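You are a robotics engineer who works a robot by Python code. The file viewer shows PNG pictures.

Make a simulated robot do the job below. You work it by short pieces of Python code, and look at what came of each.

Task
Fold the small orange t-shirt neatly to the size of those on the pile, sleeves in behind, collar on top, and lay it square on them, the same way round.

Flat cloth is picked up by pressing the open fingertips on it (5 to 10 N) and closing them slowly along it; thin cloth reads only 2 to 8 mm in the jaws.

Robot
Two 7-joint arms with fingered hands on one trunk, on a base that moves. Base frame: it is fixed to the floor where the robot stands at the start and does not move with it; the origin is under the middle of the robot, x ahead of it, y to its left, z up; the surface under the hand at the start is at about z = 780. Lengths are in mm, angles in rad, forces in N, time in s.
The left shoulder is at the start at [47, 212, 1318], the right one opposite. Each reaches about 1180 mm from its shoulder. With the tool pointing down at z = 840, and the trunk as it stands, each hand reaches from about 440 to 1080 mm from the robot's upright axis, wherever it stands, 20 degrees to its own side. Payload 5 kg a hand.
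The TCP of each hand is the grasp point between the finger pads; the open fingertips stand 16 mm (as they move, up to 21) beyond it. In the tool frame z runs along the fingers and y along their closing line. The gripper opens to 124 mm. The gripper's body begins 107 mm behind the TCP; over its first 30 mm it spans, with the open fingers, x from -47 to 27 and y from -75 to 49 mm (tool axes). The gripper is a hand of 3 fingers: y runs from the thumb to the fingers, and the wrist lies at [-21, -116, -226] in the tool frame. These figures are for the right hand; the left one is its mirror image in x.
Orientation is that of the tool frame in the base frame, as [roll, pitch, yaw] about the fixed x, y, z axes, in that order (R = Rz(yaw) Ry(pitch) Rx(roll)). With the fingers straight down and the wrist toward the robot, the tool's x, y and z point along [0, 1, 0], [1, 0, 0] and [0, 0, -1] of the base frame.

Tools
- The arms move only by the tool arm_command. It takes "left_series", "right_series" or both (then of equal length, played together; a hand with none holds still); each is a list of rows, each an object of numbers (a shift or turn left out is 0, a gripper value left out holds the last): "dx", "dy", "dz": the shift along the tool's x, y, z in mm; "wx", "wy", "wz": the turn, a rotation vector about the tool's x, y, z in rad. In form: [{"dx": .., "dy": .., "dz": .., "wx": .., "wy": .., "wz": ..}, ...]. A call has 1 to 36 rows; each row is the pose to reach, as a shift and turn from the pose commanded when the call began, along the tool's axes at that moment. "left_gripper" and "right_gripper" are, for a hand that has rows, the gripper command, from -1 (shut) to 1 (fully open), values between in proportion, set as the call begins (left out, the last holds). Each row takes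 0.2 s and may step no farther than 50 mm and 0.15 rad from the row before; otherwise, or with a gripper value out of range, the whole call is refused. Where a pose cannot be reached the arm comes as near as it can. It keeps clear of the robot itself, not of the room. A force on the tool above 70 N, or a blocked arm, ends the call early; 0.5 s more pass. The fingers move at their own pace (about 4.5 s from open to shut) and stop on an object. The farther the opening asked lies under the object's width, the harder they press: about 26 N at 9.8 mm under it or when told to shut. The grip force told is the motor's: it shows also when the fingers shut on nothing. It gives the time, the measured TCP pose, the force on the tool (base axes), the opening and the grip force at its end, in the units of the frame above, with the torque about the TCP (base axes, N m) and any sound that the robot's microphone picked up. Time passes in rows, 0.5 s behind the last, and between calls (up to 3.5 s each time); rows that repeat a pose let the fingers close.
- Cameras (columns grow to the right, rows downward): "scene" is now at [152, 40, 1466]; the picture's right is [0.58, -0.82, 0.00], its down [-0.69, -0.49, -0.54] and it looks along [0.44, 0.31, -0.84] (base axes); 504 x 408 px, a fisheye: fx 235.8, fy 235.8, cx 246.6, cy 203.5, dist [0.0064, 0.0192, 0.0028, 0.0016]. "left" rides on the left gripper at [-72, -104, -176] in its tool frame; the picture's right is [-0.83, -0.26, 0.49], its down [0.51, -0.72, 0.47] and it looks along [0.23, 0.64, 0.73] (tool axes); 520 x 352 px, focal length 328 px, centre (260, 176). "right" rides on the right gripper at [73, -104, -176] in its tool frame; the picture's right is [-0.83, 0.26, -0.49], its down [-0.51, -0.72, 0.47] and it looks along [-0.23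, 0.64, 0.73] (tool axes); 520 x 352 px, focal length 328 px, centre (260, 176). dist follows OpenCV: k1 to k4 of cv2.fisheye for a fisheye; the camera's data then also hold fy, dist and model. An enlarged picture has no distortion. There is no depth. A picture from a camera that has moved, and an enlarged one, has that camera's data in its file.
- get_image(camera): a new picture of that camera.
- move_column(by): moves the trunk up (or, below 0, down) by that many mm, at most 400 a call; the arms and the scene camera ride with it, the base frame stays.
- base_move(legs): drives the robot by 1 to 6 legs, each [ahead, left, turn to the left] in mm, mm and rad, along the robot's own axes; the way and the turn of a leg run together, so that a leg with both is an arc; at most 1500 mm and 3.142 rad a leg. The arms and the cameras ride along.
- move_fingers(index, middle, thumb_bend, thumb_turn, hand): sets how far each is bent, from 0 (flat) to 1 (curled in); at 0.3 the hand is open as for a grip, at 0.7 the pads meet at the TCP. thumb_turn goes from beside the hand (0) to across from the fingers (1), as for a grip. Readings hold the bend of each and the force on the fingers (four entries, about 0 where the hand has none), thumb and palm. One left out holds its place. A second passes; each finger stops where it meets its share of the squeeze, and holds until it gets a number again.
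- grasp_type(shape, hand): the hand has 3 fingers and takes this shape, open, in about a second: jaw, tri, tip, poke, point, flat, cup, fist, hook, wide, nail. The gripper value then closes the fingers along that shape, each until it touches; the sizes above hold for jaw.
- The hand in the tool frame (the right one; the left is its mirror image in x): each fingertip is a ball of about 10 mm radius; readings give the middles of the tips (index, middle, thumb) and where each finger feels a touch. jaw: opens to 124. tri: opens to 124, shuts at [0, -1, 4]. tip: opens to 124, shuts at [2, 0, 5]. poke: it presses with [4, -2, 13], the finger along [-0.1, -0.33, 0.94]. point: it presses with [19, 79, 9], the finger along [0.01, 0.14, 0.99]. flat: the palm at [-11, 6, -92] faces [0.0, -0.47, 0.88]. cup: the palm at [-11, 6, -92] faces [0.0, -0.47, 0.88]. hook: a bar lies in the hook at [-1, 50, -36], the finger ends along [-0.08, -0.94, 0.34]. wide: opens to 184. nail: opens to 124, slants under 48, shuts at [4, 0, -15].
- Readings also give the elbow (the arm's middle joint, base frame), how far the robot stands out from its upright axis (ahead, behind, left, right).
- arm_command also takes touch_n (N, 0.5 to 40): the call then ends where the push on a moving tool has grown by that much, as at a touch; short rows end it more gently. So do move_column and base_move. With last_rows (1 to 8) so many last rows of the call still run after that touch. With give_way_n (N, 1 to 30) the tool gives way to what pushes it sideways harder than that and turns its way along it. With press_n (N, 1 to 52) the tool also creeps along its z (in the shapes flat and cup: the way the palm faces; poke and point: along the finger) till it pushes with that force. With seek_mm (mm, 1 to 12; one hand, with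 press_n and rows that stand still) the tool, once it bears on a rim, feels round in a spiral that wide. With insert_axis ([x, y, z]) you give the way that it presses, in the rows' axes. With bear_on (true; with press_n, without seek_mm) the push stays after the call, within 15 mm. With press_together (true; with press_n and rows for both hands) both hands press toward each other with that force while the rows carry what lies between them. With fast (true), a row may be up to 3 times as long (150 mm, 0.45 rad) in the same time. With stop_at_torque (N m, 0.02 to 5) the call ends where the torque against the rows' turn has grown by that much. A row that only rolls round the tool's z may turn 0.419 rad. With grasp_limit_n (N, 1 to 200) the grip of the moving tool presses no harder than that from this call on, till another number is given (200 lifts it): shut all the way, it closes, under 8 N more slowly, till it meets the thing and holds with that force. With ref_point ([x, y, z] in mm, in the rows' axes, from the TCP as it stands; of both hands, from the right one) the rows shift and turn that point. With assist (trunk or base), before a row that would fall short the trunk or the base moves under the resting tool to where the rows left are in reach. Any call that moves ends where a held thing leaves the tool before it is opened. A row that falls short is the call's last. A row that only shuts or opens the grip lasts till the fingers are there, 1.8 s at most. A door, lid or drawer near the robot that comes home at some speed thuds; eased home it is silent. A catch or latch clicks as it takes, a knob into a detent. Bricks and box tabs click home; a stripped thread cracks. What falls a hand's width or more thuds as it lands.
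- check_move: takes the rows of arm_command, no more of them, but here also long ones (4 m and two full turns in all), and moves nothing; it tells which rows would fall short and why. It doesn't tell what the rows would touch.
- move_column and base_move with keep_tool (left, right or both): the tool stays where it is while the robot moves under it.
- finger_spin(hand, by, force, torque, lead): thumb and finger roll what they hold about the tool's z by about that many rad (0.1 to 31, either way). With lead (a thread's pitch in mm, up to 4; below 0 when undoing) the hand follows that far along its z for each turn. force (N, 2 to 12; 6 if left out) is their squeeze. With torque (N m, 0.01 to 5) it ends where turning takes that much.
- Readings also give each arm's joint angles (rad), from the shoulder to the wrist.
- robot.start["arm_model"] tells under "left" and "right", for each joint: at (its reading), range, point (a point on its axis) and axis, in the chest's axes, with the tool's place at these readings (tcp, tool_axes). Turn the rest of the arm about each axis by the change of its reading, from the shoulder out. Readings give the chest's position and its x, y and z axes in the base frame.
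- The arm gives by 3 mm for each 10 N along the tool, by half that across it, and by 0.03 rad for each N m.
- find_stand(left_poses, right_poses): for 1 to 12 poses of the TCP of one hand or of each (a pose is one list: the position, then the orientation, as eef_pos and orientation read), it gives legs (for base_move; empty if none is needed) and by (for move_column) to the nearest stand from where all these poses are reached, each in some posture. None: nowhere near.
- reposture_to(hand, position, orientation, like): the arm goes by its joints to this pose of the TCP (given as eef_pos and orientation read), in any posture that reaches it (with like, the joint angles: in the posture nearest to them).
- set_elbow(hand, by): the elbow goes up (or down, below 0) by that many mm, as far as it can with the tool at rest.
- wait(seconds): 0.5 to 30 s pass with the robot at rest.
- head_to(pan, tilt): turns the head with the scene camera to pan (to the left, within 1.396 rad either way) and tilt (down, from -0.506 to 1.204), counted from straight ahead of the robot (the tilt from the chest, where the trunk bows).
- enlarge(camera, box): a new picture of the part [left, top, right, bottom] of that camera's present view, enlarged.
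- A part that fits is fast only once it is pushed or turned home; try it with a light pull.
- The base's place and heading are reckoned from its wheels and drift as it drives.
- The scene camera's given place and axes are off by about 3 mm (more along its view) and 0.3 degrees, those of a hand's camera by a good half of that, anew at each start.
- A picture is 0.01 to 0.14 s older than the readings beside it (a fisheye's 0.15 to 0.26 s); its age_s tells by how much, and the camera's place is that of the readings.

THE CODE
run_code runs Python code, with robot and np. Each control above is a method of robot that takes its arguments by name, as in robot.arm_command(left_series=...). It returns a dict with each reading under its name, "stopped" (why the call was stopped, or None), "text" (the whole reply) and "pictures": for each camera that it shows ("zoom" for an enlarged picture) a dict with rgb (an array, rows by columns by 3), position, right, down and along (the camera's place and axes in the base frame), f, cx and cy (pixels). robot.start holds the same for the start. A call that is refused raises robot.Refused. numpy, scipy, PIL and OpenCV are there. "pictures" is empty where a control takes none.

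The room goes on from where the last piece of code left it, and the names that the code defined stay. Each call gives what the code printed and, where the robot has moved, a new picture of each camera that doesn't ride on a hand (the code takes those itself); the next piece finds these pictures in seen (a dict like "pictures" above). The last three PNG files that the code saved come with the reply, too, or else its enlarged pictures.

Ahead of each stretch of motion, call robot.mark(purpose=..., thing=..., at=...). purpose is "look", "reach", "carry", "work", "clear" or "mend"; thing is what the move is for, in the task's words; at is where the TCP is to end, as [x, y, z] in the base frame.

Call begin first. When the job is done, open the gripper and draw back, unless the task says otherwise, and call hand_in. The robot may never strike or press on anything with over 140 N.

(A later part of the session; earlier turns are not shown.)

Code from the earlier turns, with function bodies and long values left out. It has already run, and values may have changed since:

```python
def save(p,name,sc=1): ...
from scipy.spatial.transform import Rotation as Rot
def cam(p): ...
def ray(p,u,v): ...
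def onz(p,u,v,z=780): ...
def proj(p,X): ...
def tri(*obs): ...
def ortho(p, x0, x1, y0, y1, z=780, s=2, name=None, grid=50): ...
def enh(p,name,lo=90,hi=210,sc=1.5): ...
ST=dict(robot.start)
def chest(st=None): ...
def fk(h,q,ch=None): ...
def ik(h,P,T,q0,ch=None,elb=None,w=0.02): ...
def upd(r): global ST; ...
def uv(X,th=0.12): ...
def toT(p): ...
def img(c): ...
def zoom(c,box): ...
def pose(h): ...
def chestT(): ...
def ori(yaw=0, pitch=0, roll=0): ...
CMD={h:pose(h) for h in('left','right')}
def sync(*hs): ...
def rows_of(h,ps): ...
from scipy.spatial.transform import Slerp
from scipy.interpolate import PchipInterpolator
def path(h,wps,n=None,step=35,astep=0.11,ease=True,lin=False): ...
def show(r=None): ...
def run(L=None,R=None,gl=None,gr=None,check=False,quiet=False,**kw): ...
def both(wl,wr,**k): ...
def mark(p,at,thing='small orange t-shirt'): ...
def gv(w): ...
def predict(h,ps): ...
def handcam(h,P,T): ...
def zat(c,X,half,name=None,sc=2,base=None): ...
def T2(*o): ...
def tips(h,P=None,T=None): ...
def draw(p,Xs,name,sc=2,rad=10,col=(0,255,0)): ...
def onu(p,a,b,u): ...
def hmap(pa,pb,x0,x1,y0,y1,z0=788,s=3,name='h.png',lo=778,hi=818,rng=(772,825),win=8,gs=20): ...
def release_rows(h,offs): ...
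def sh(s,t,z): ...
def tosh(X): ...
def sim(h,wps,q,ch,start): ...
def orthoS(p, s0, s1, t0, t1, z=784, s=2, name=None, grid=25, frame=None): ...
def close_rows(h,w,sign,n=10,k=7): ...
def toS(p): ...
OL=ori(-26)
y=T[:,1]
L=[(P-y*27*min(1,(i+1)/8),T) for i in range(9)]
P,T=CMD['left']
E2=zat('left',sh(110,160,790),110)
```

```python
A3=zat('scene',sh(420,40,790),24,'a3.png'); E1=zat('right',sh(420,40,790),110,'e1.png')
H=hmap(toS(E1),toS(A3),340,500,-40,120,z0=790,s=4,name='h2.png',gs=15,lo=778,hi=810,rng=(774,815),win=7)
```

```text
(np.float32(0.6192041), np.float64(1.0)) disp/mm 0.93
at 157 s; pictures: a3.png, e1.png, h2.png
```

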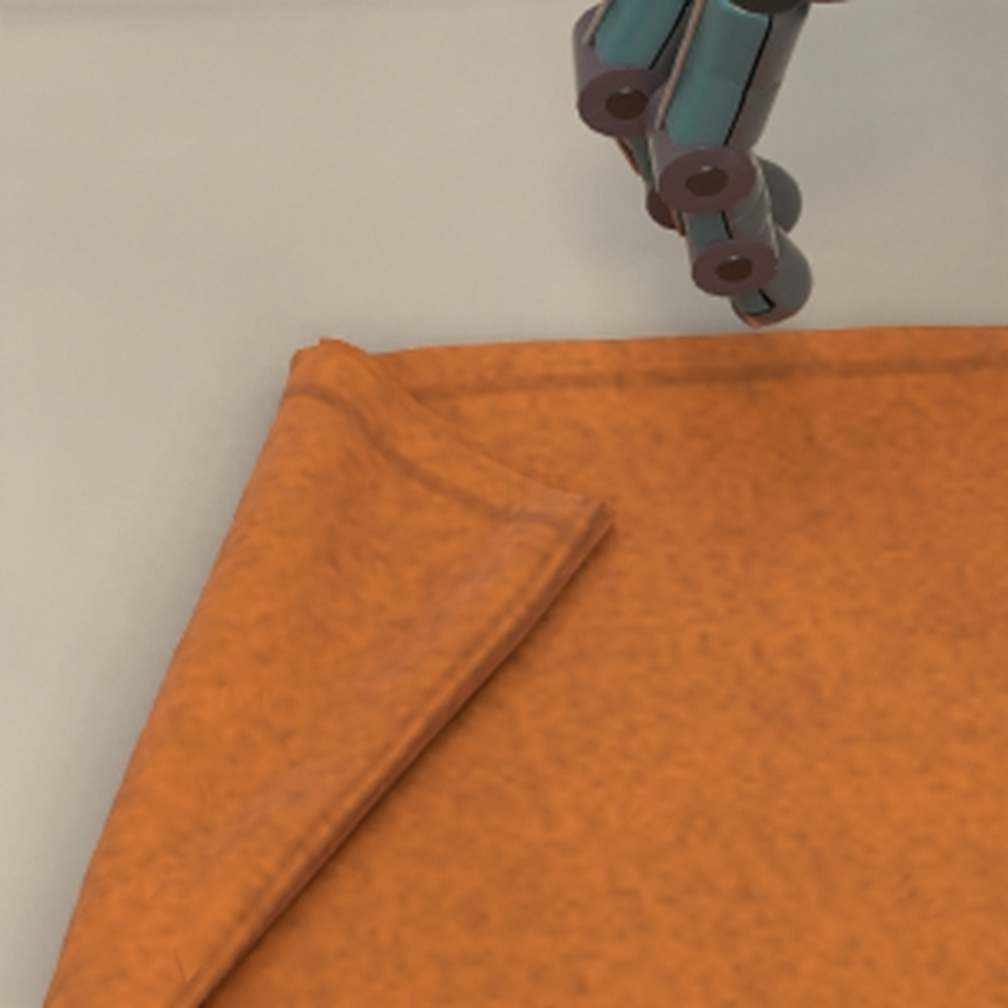

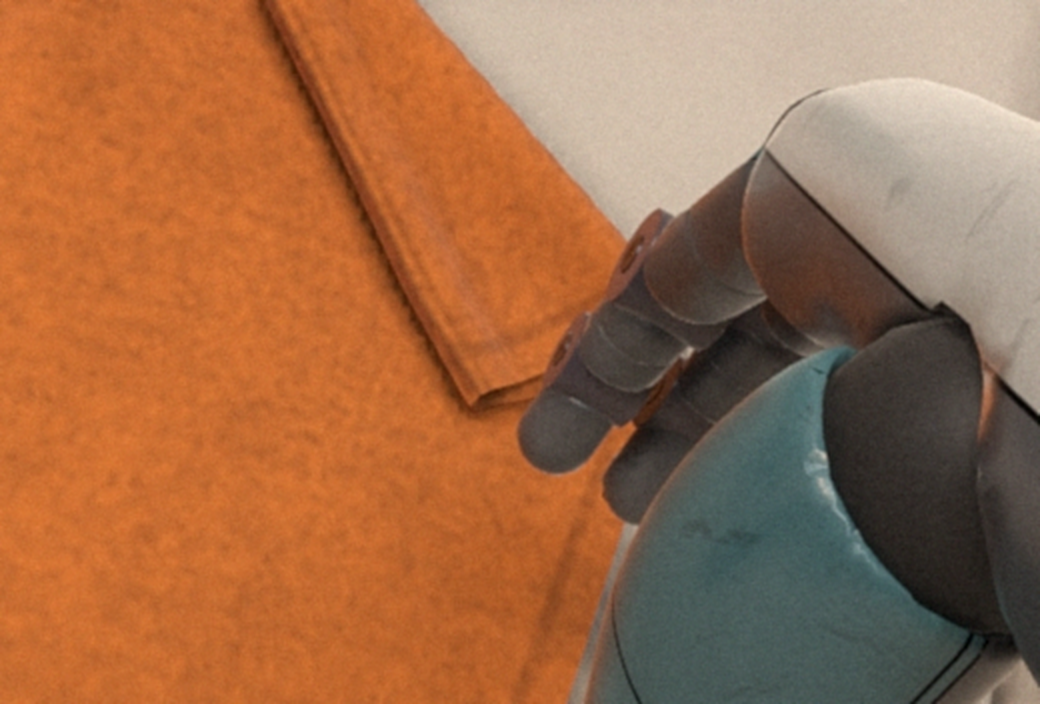

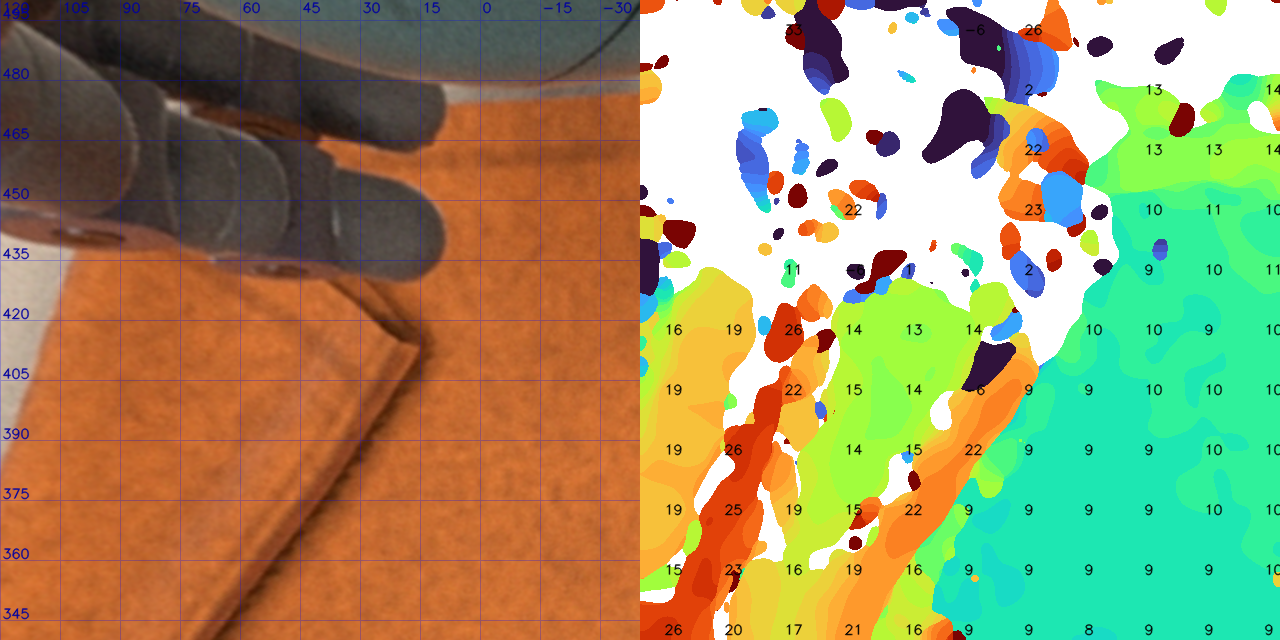

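```python
OL=ori(-100); OR=ori(46)
B=both([(sh(118,178,850),ori(-65)),(sh(116,174,832),OL),(sh(116,174,806),OL)],[(sh(415,5,862),ori(62,-5)),(sh(405,33,835),OR),(sh(405,34,812),OR)],step=20,astep=0.12)
run(**B,check=True); print(len(B['L']))
mark('reach',sh(116,174,795))
r=run(**B,gl=gv(35),gr=gv(28))
print([tosh(x) for x in tips('right')],[tosh(x) for x in tips('left')])
E2=zat('left',sh(116,176,795),80); E1=zat('right',sh(405,34,795),80)
draw(E2,tips('left')-[0,0,12],'e2.png'); draw(E1,tips('right')-[0,0,6],'e1.png')
```

```text
every row is in reach
left fingertips at the last pose, as now bent (base frame): [[336.0, 304.0, 801.0], [360.0, 302.0, 801.0], [350.0, 403.0, 803.0]]
right fingertips at the last pose, as now bent (base frame): [[659.0, 260.0, 807.0], [679.0, 245.0, 807.0], [611.0, 182.0, 808.0]]
14
t 160.6 stopped None | ["left joints allow a turn about the tool's z of: [3.316, -3.316]", "right joints allow a turn about the tool's z of: [2.443, -2.967]"]
left P [385.7 309.  805.8] cmd [385.7 308.3 806. ] aerr 0.007 w 35.2 gf 0.0 F [0.7 0.  0.2] elb [ 218.7  808.8 1057. ] q [1.033, 0.815, -1.201, 2.056, 1.339, -1.047, -0.719]
right P [660.1 142.9 811.9] cmd [660.1 142.9 811.9] aerr 0.0 w 27.7 gf 0.1 F [-0.1  0.2  0.1] elb [ 197.9 -124.1  938.9] q [0.803, 0.428, -0.457, 1.625, 0.82, -1.257, -0.365]
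[array([413.9,  58.6, 806.8]), array([431.3,  44.9, 806.7]), array([389.3,  16.3, 808.9])] [array([106.4, 148.1, 801. ]), array([128.5, 146.5, 800.8]), array([118.9, 202.4, 803.3])]
at 161 s; pictures: scene, e2.png, e1.png
```

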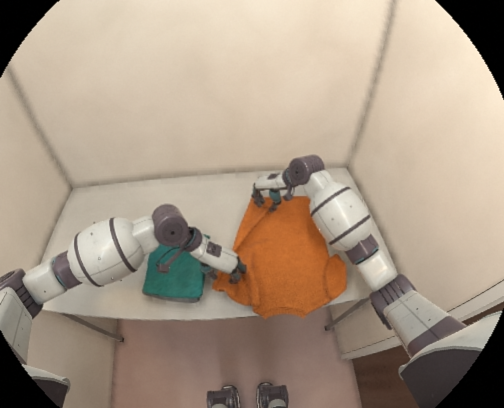

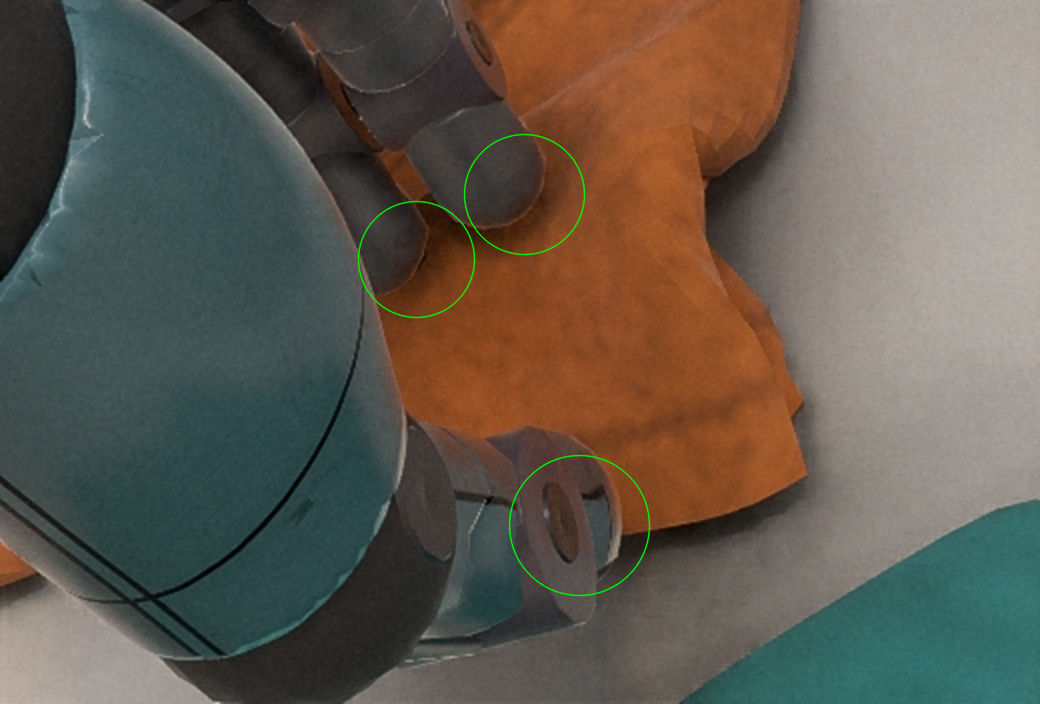

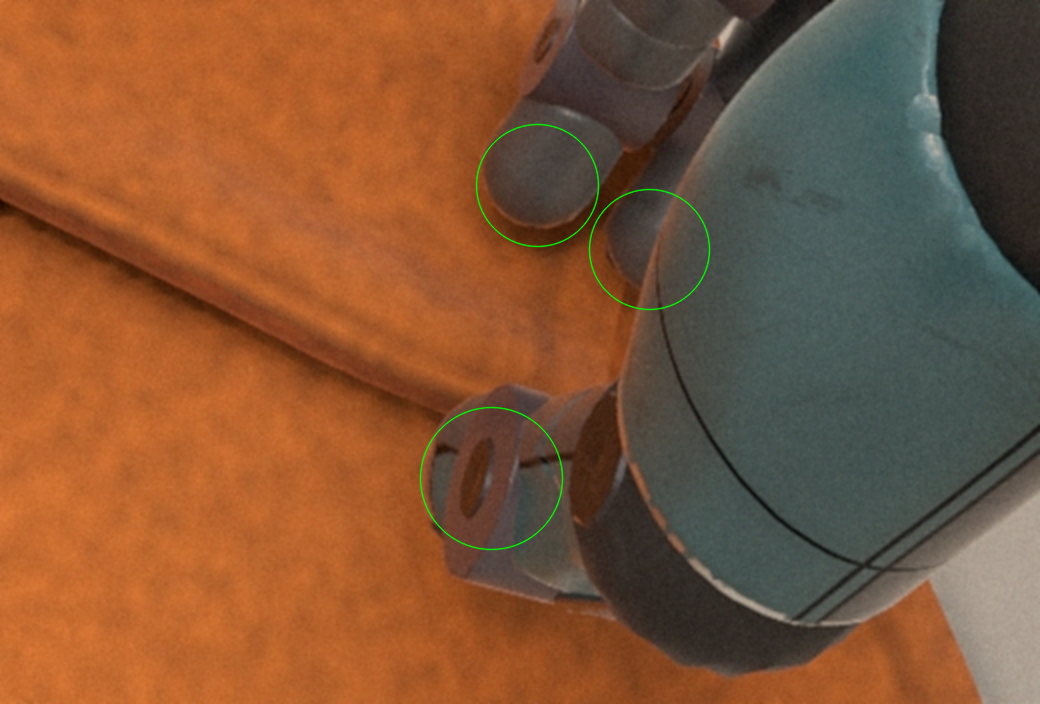

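```python
mark('work',sh(114,157,793))
r=run(**both([sh(116,175,792.5)],[sh(404,34,805.5)],n=4) if False else dict(L=path('left',[sh(116,175,792.5)],n=4),R=path('right',[sh(404,34,805.5)],n=4)))
CMD['left']=(np.r_[CMD['left'][0][:2],792.5],CMD['left'][1])
def close_rows(h,w,sign,n=10,k=7,dz=0):
    P,T=CMD[h]; y=T[:,1].copy(); y[2]=0; y/=np.linalg.norm(y)
    return [(P+sign*y*(w/2)*min(1,(i+1)/k)+[0,0,dz*min(1,(i+1)/k)],T) for i in range(n)]
r=run(L=close_rows('left',34,+1,n=11),R=close_rows('right',27,+1,n=11,k=5,dz=0.5),gl=-1,gr=-1)
print(ST['left_fingertips'],ST['right_fingertips'],tosh(pose('left')[0]),tosh(pose('right')[0]))
E2=zat('left',pose('left')[0],80,'e2.png'); E1=zat('right',pose('right')[0],80,'e1.png')
A1=zat('scene',sh(250,0,790),80,'a1.png')
```

```text
t 161.6 stopped None | ["left joints allow a turn about the tool's z of: [3.316, -3.316]", "right joints allow a turn about the tool's z of: [2.793, -2.967]"]
left P [385.1 310.5 792.6] cmd [385.1 310.5 792.6] aerr 0.0 w 35.2 gf 0.1 F [ 0.2 -0.3  1.4] elb [ 215.5  807.3 1051.9] q [1.019, 0.812, -1.208, 2.037, 1.332, -1.033, -0.737]
right P [659.6 140.5 805.6] cmd [659.6 140.5 805.6] aerr 0.0 w 27.7 gf 0.1 F [0.  0.3 0.1] elb [ 195.8 -124.9  937.1] q [0.798, 0.429, -0.457, 1.618, 0.82, -1.246, -0.374]
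t 164.3 stopped None | ["left joints allow a turn about the tool's z of: [3.491, -3.316]", "right joints allow a turn about the tool's z of: [2.443, -2.793]"]
left P [382.4 292.8 792.8] cmd [382.4 292.8 792.8] aerr 0.0 w 0.0 gf 25.5 F [-0.1  0.3  2. ] elb [ 222.4  796.3 1045. ] q [1.021, 0.78, -1.215, 2.037, 1.302, -1.04, -0.703]
right P [668.3 150.9 806.5] cmd [669.  150.3 806.1] aerr 0.0 w 0.0 gf 26.0 F [-0.1  0.4  0.4] elb [ 204.9 -115.9  938.9] q [0.817, 0.41, -0.469, 1.593, 0.81, -1.244, -0.37]
[[-8.5, 3.9, 4.9], [16.0, 1.2, 5.2], [1.2, -13.2, 4.1]] [[9.0, 1.1, 3.7], [-15.9, 1.9, 5.0], [-3.8, -7.6, 1.9]] [114.2 158.3 792.8] [412.2  43.9 806.5]
at 164 s; pictures: scene, e2.png, e1.png, a1.png
```

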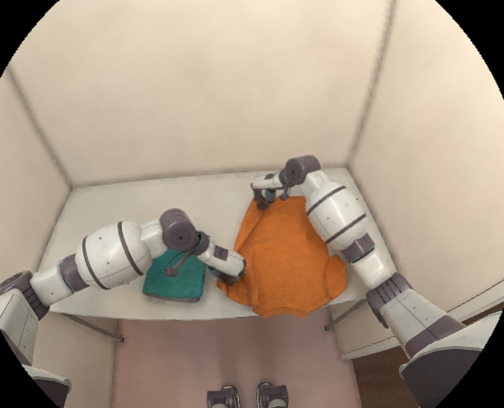

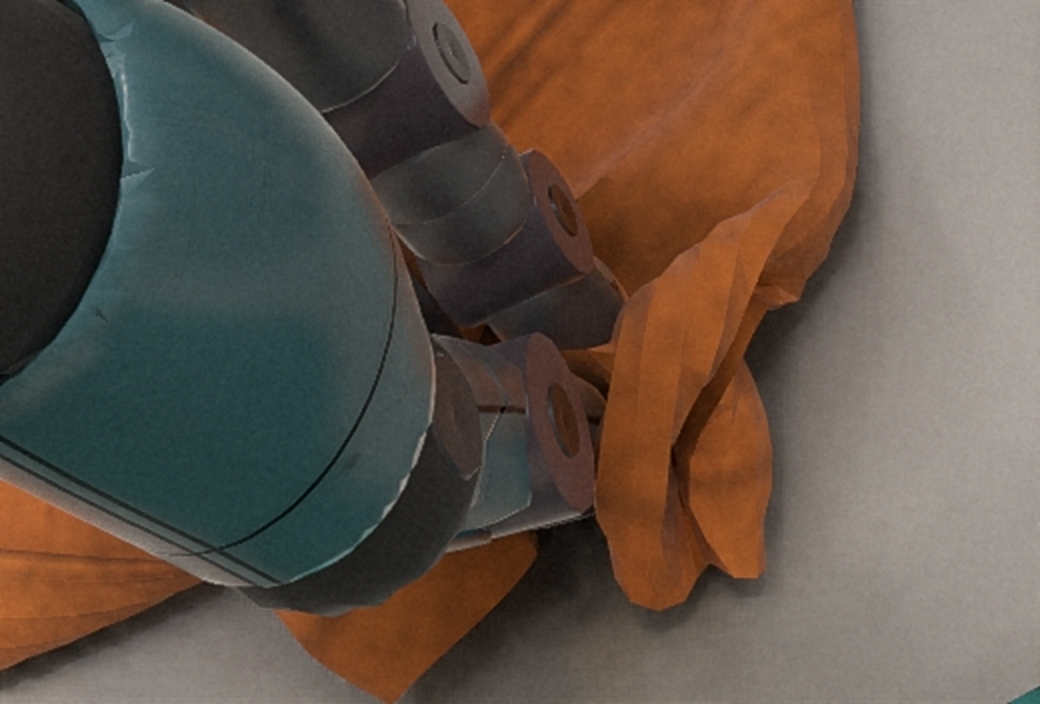

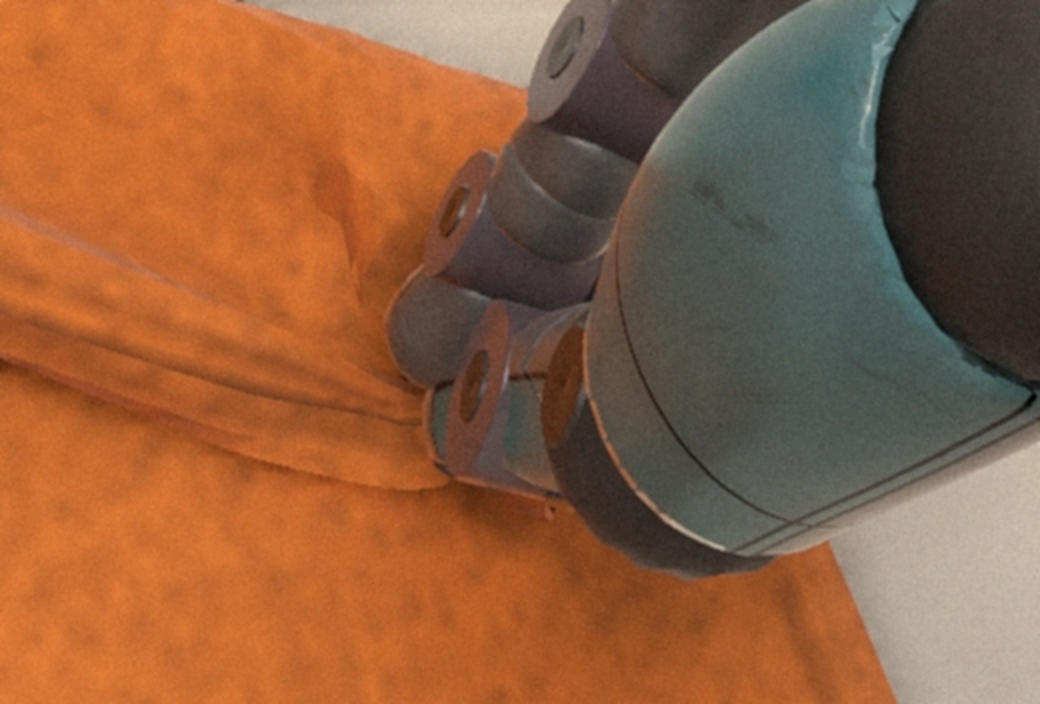

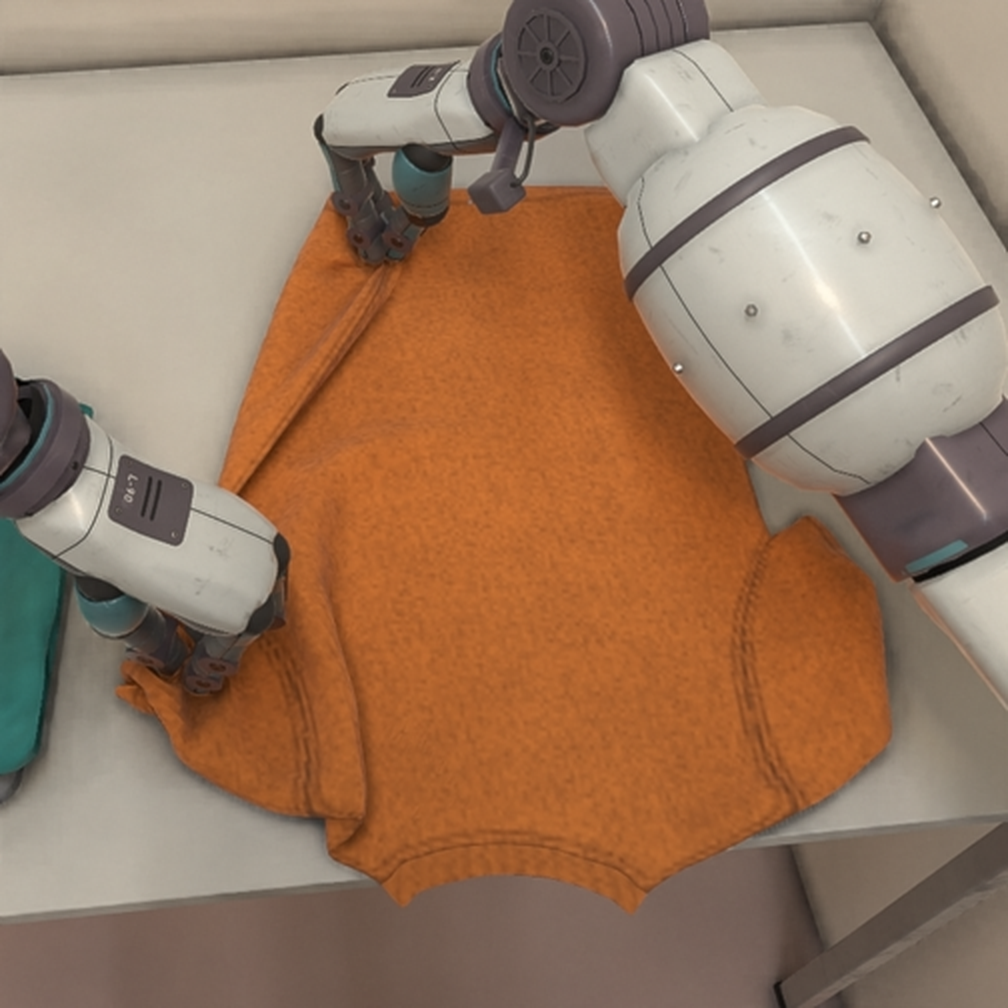

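```python
wl=[(sh(118,158,820),ori(-100,-2)),(sh(132,135,858),ori(-98,-6)),(sh(146,90,876),ori(-95,-12)),(sh(154,35,858),ori(-92,-17)),(sh(156,-6,818),ori(-90,-20))]
wr=[(sh(412,46,816),ori(47,1)),(sh(422,52,824),ori(55,3)),(sh(438,54,826),ori(66,6)),(sh(452,50,822),ori(77,8)),(sh(459,45,814),ori(84,8))]
n=18
def byidx(h,w,n):
    P0,T0=CMD[h]; Ps=np.array([P0]+[p for p,_ in w]); Ts=np.array([T0]+[t for _,t in w]); k=np.arange(len(Ps))
    t=np.arange(1,n+1)/n*k[-1]
    return list(zip(PchipInterpolator(k,Ps)(t),Slerp(k,Rot.from_matrix(Ts))(t).as_matrix()))
B=dict(L=byidx('left',wl,n),R=byidx('right',wr,n))
run(**B,check=True)
mark('work',sh(156,-6,818))
r=run(**B)
A1=zat('scene',sh(250,0,790),80,'a1.png')
orthoS(A1,-20,540,-270,290,z=786,name='o1.png',s=2,grid=50)
L4=img('left'); R4=img('right')
save({'rgb':np.concatenate([L4['rgb'],R4['rgb']],1)},'hands.png',1.6)
```

```text
every row is in reach
left fingertips at the last pose, as now bent (base frame): [[384.0, 170.0, 812.0], [407.0, 176.0, 813.0], [391.0, 187.0, 819.0]]
right fingertips at the last pose, as now bent (base frame): [[683.0, 233.0, 810.0], [708.0, 234.0, 810.0], [695.0, 225.0, 810.0]]
t 168.4 stopped None | ["left joints allow a turn about the tool's z of: [1.222, -1.396]", "right joints allow a turn about the tool's z of: [1.047, -1.92]"]
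left P [409.4 125.6 817.7] cmd [408.5 125.3 818. ] aerr 0.003 w 0.0 gf 26.2 F [ 0.7 -0.1  0.3] elb [ 346.8  590.4 1030.2] q [1.225, 0.302, -1.368, 1.843, 0.984, -1.414, -0.129]
right P [714.6 147.3 814.8] cmd [715.  147.6 814. ] aerr 0.005 w 0.0 gf 26.5 F [0.2 0.5 0. ] elb [287.6 -95.6 994.4] q [1.04, 0.363, -0.496, 1.168, 1.318, -1.407, -1.213]
at 169 s; pictures: scene, a1.png, o1.png, hands.png
```

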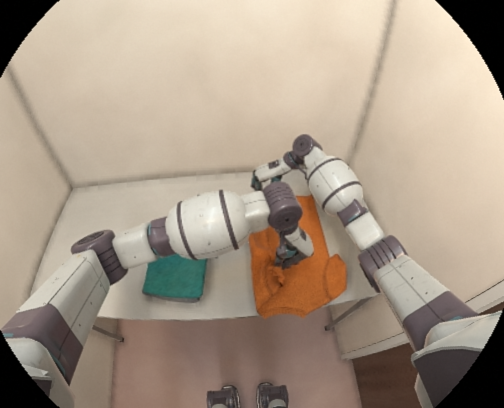

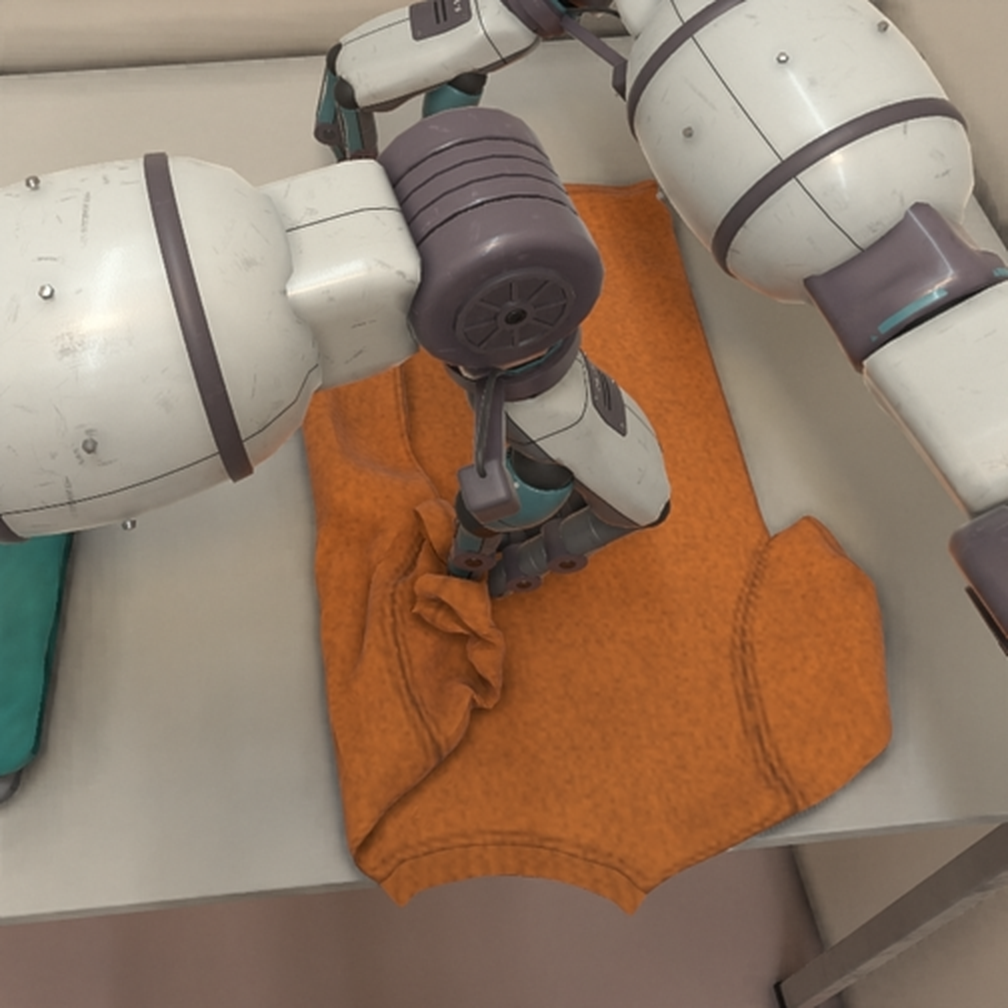

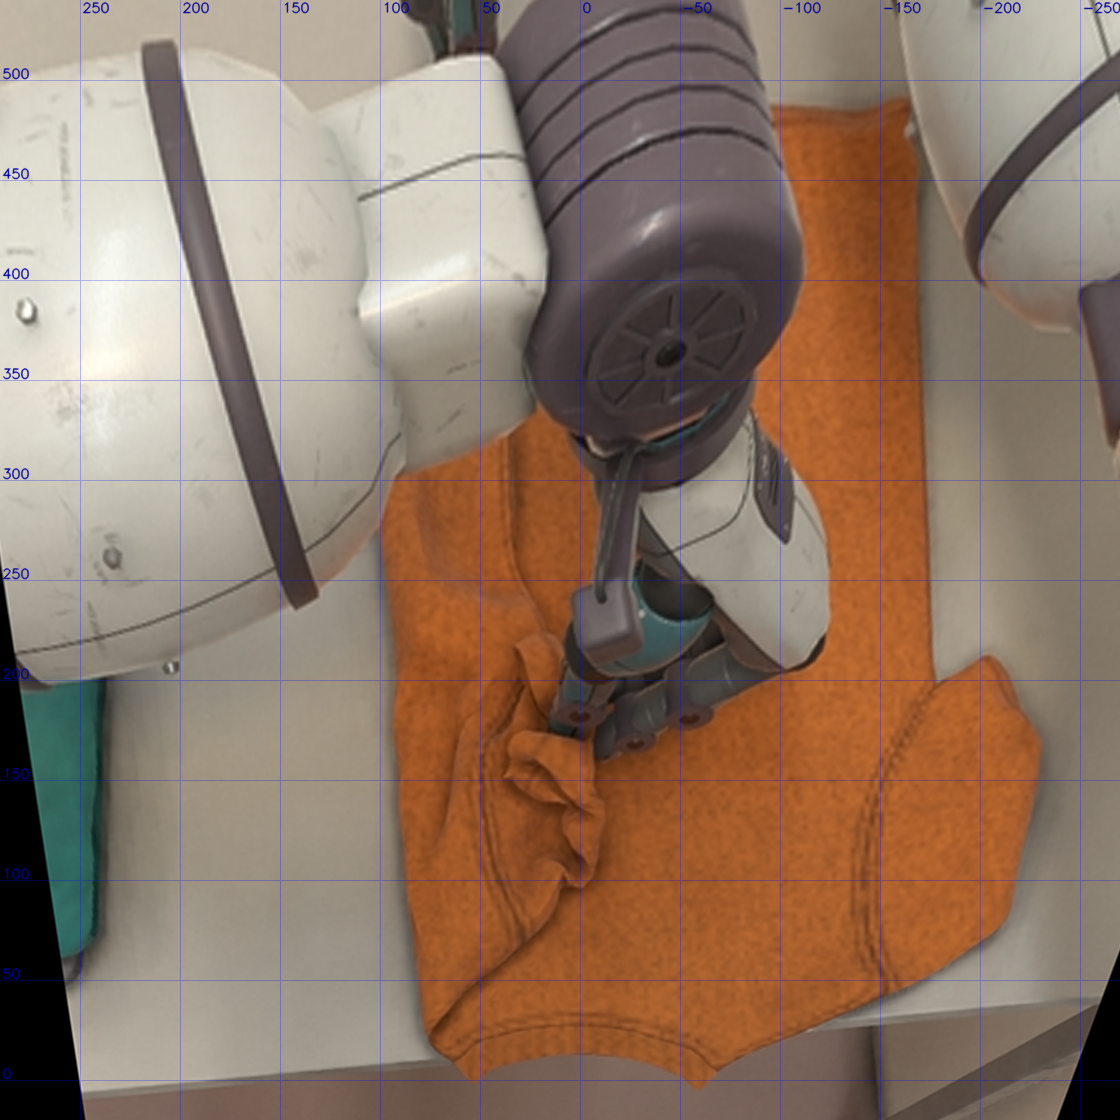

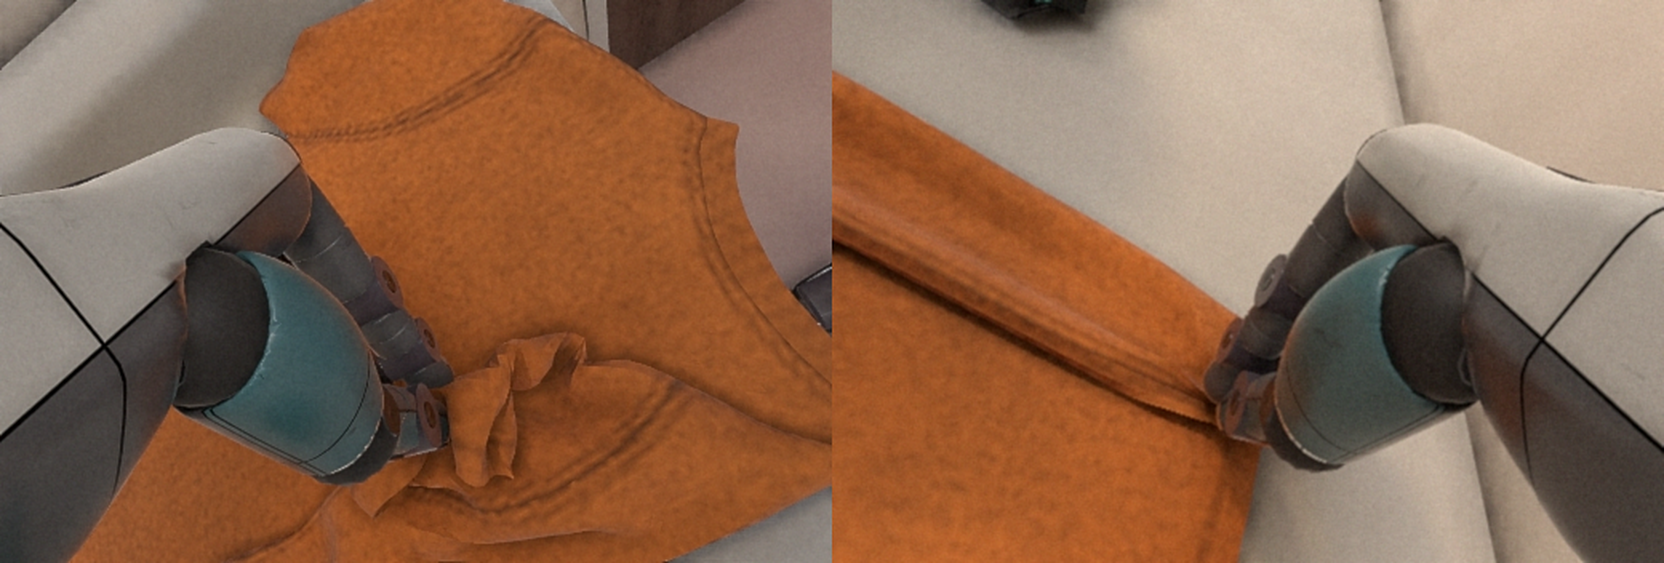

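```python
wl=[(sh(148,30,858),ori(-92,-16)),(sh(134,95,872),ori(-95,-10)),(sh(120,150,850),ori(-98,-3)),(sh(114,182,822),ori(-98,0))]
wr=[(sh(452,50,822),ori(78,8)),(sh(438,56,826),ori(68,6)),(sh(420,60,826),ori(56,3)),(sh(404,64,822),ori(48,1))]
B=dict(L=byidx('left',wl,14),R=byidx('right',wr,14))
mark('mend',sh(114,182,822))
r=run(**B)
A1=zat('scene',sh(250,0,790),80)
orthoS(A1,-20,540,-270,290,z=786,name='o1.png',s=2,grid=50)
```

```text
t 172.0 stopped None | ["left joints allow a turn about the tool's z of: [3.491, -3.142]", "right joints allow a turn about the tool's z of: [1.92, -2.967]"]
left P [385.3 316.7 821.9] cmd [384.4 316.5 822. ] aerr 0.003 w 0.0 gf 26.3 F [ 0.8 -0.4  0.2] elb [ 213.7  818.5 1064. ] q [1.033, 0.843, -1.178, 2.091, 1.339, -1.047, -0.667]
right P [661.9 172.3 822.7] cmd [662.  171.7 822. ] aerr 0.004 w 0.0 gf 26.3 F [-0.3  0.   0.4] elb [ 207.  -114.2  939. ] q [0.826, 0.408, -0.489, 1.637, 0.812, -1.253, -0.349]
at 172 s; pictures: scene, o1.png
```

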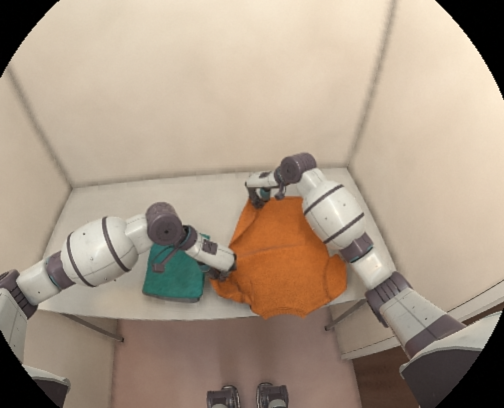

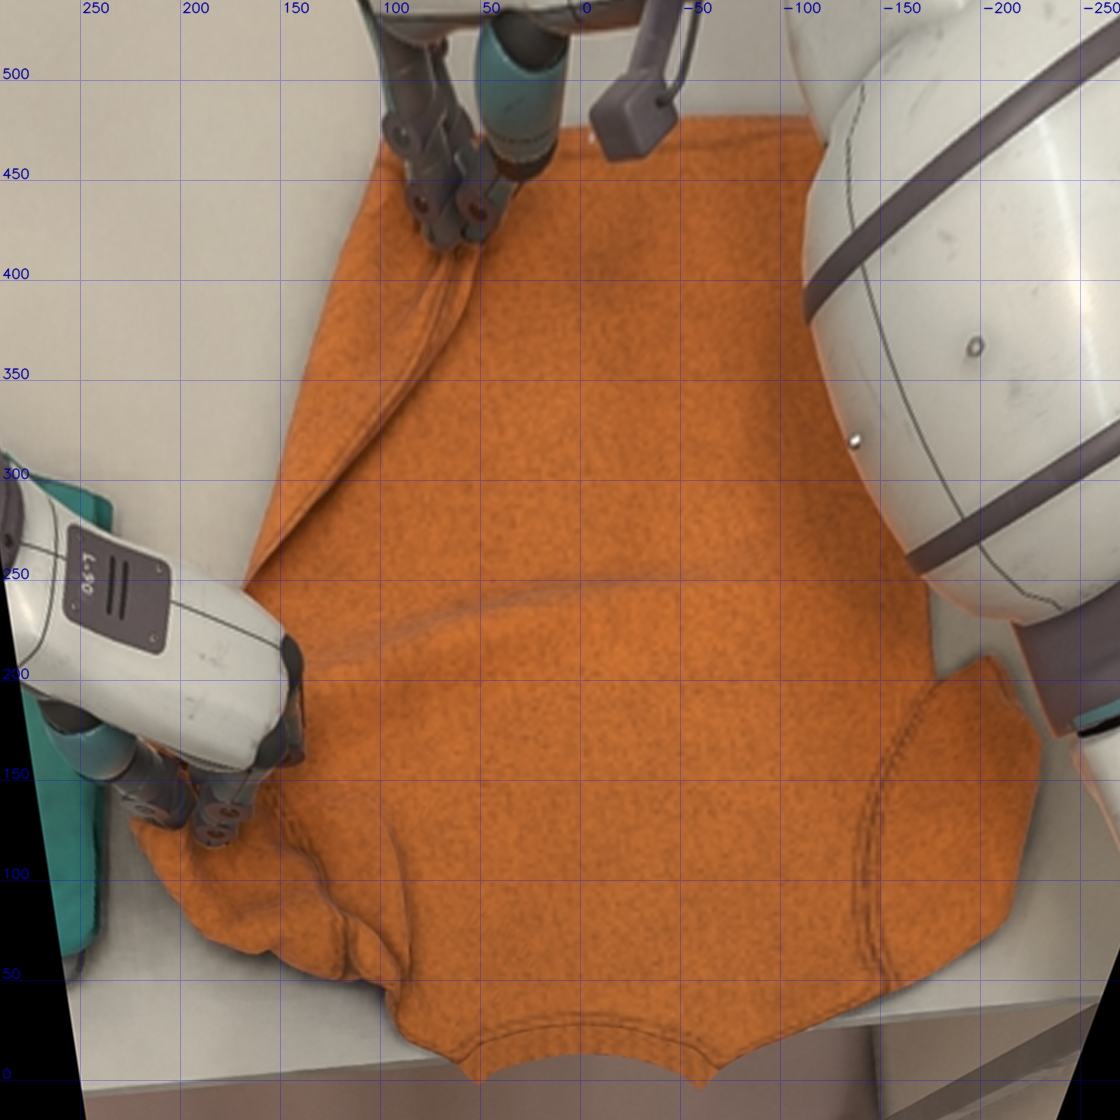

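```python
wl=[(sh(117,150,848),ori(-98,-4)),(sh(122,95,864),ori(-96,-10)),(sh(128,45,850),ori(-93,-14)),(sh(132,11,816),ori(-92,-14))]
wr=[(sh(420,62,826),ori(56,3)),(sh(438,58,828),ori(67,5)),(sh(452,52,822),ori(78,5)),(sh(459,45,814),ori(85,4))]
B=dict(L=byidx('left',wl,15),R=byidx('right',wr,15))
mark('work',sh(132,11,816))
r=run(**B)
A1=zat('scene',sh(250,0,790),80)
orthoS(A1,-20,540,-270,290,z=786,name='o1.png',s=2,grid=50)
L4=img('left'); R4=img('right')
save({'rgb':np.concatenate([L4['rgb'],R4['rgb']],1)},'hands.png',1.6)
orthoS(R4,220,520,-60,140,z=788,s=3,name='o2.png',grid=20)
```

```text
t 175.6 stopped None | ["left joints allow a turn about the tool's z of: [1.571, -1.571]", "right joints allow a turn about the tool's z of: [1.396, -1.92]"]
left P [386.7 145.  815.8] cmd [386.2 144.5 816. ] aerr 0.003 w 0.0 gf 26.1 F [ 0.1 -0.2  0. ] elb [ 320.8  633.7 1016.9] q [1.164, 0.394, -1.339, 1.946, 0.979, -1.326, -0.178]
right P [714.9 148.4 814.7] cmd [714.9 148.4 814.7] aerr 0.0 w 0.0 gf 25.6 F [-0.3  0.2  0.1] elb [ 296.2  -94.3 1001.9] q [1.066, 0.365, -0.545, 1.173, 1.274, -1.421, -1.18]
at 177 s; pictures: scene, o1.png, hands.png, o2.png
```

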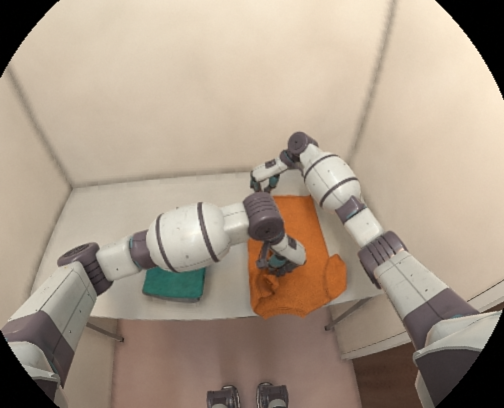

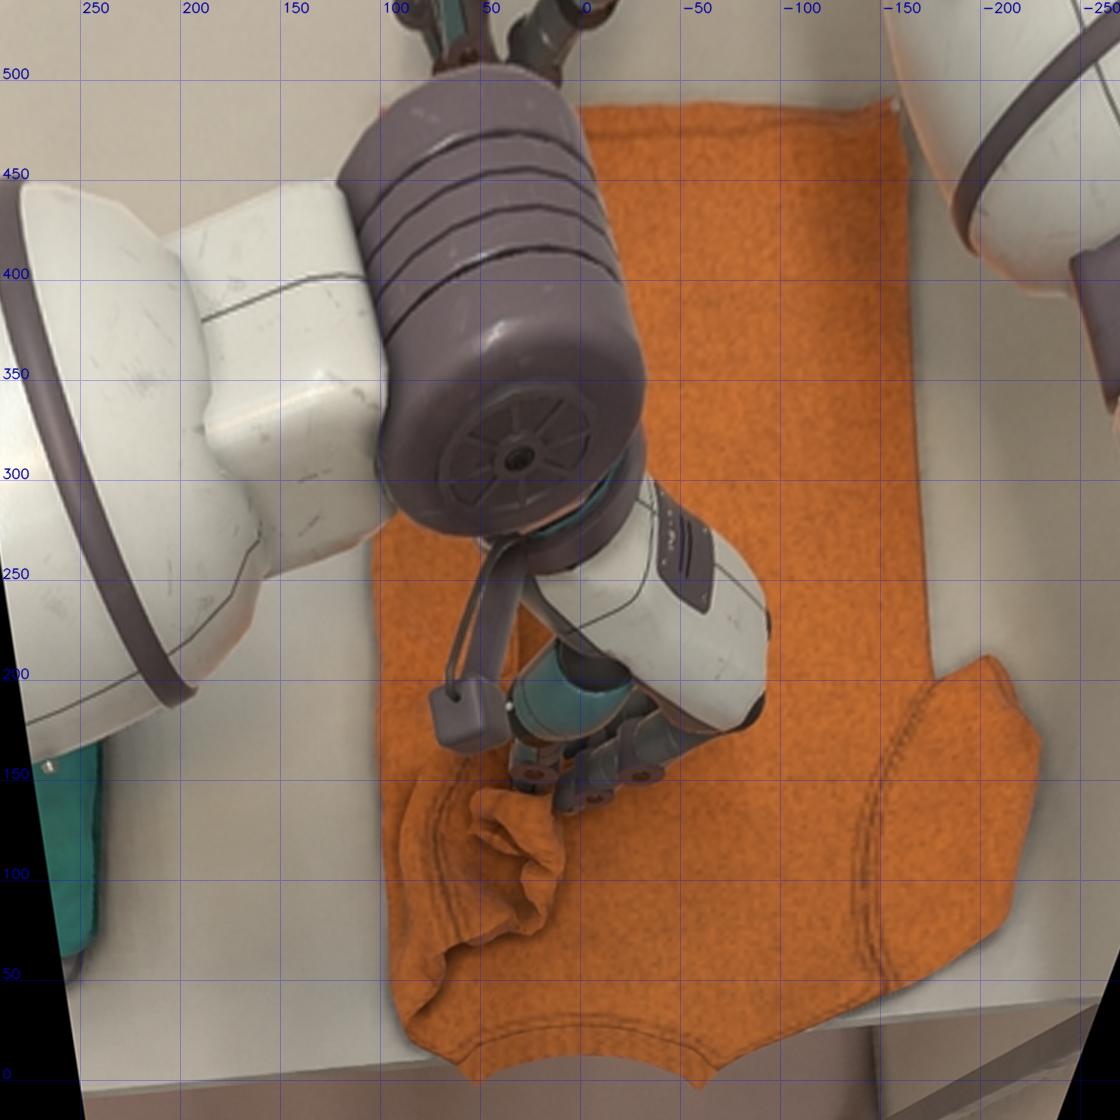

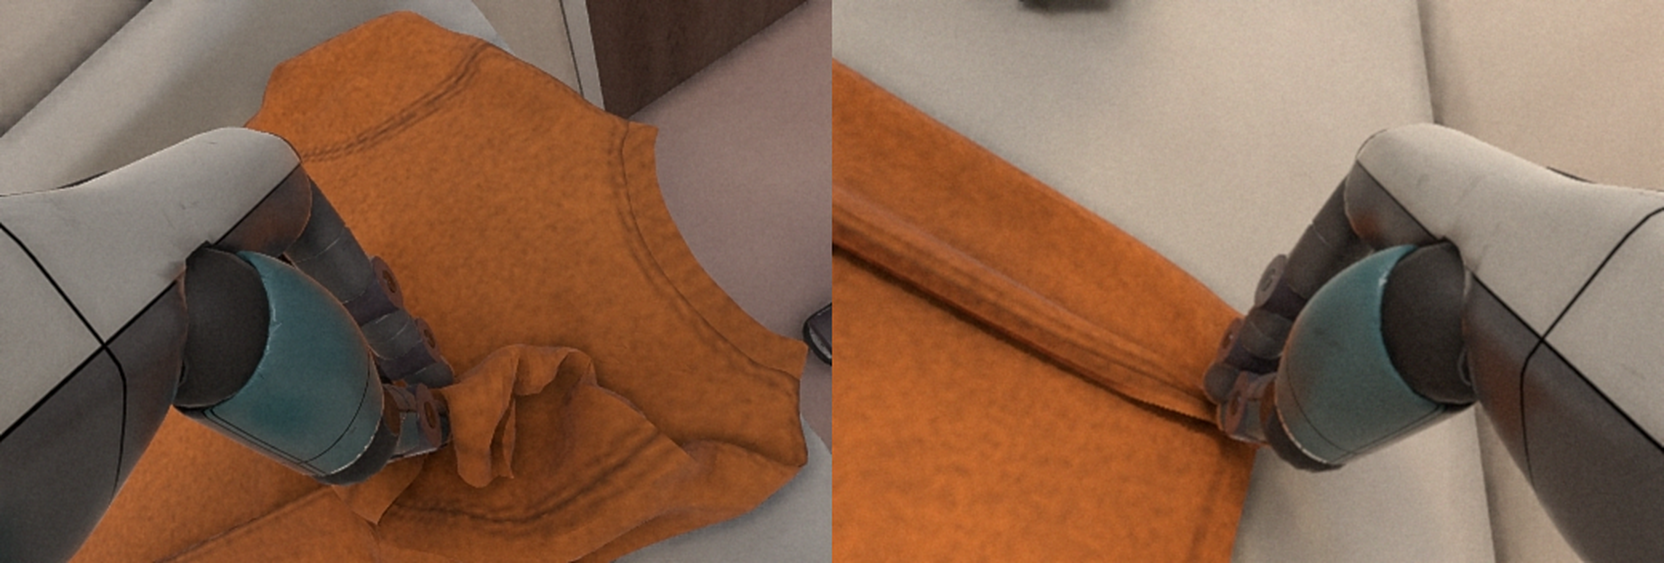

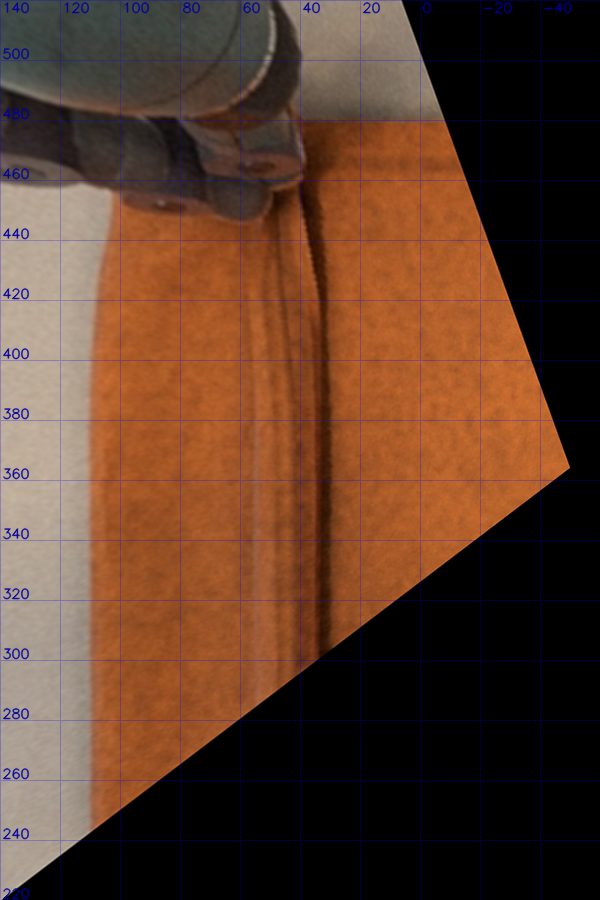

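```python
Tl=CMD['left'][1];Tr=CMD['right'][1]
r=run(**both([sh(136,3,812)],[sh(459,43,811)],step=6),quiet=True)
mark('clear',sh(125,15,865))
L=[(sh(s,t,z),Tl) for s,t,z in [(136,3,812),(136,2,813),(136,0,814),(136,-4,816),(136,-10,818),(136,-18,822),(134,-22,836),(130,-12,856),(126,4,868)]]
R=[(sh(459,t,z),Tr) for t,z in [(43,811),(42,812),(41,814),(39,818),(36,826),(32,840),(26,858),(18,876),(10,890)]]
r=run(L=L,R=R,gl=gv(30),gr=gv(24))
A2=zat('scene',sh(130,40,795),36,'a2.png'); E2=zat('left',sh(120,30,795),110,'e2.png')
R4=img('right'); save(R4,'r.png',2)
```

```text
t 181.0 stopped None | ["left joints allow a turn about the tool's z of: [1.92, -1.396]", "right joints allow a turn about the tool's z of: [1.745, -2.094]"]
left P [380.1 139.3 867.7] cmd [380.1 139.3 867.7] aerr 0.0 w 31.9 gf 0.1 F [ 0.6 -0.4  0.2] elb [ 335.1  626.8 1030.8] q [1.204, 0.379, -1.299, 2.011, 1.019, -1.403, -0.122]
right P [711.4 112.4 890.1] cmd [711.7 112.8 890. ] aerr 0.002 w 22.4 gf 0.1 F [-0.3  0.   0. ] elb [ 298.1 -126.1 1022.2] q [1.101, 0.433, -0.503, 1.274, 1.316, -1.52, -1.108]
at 181 s; pictures: scene, a2.png, e2.png, r.png
```

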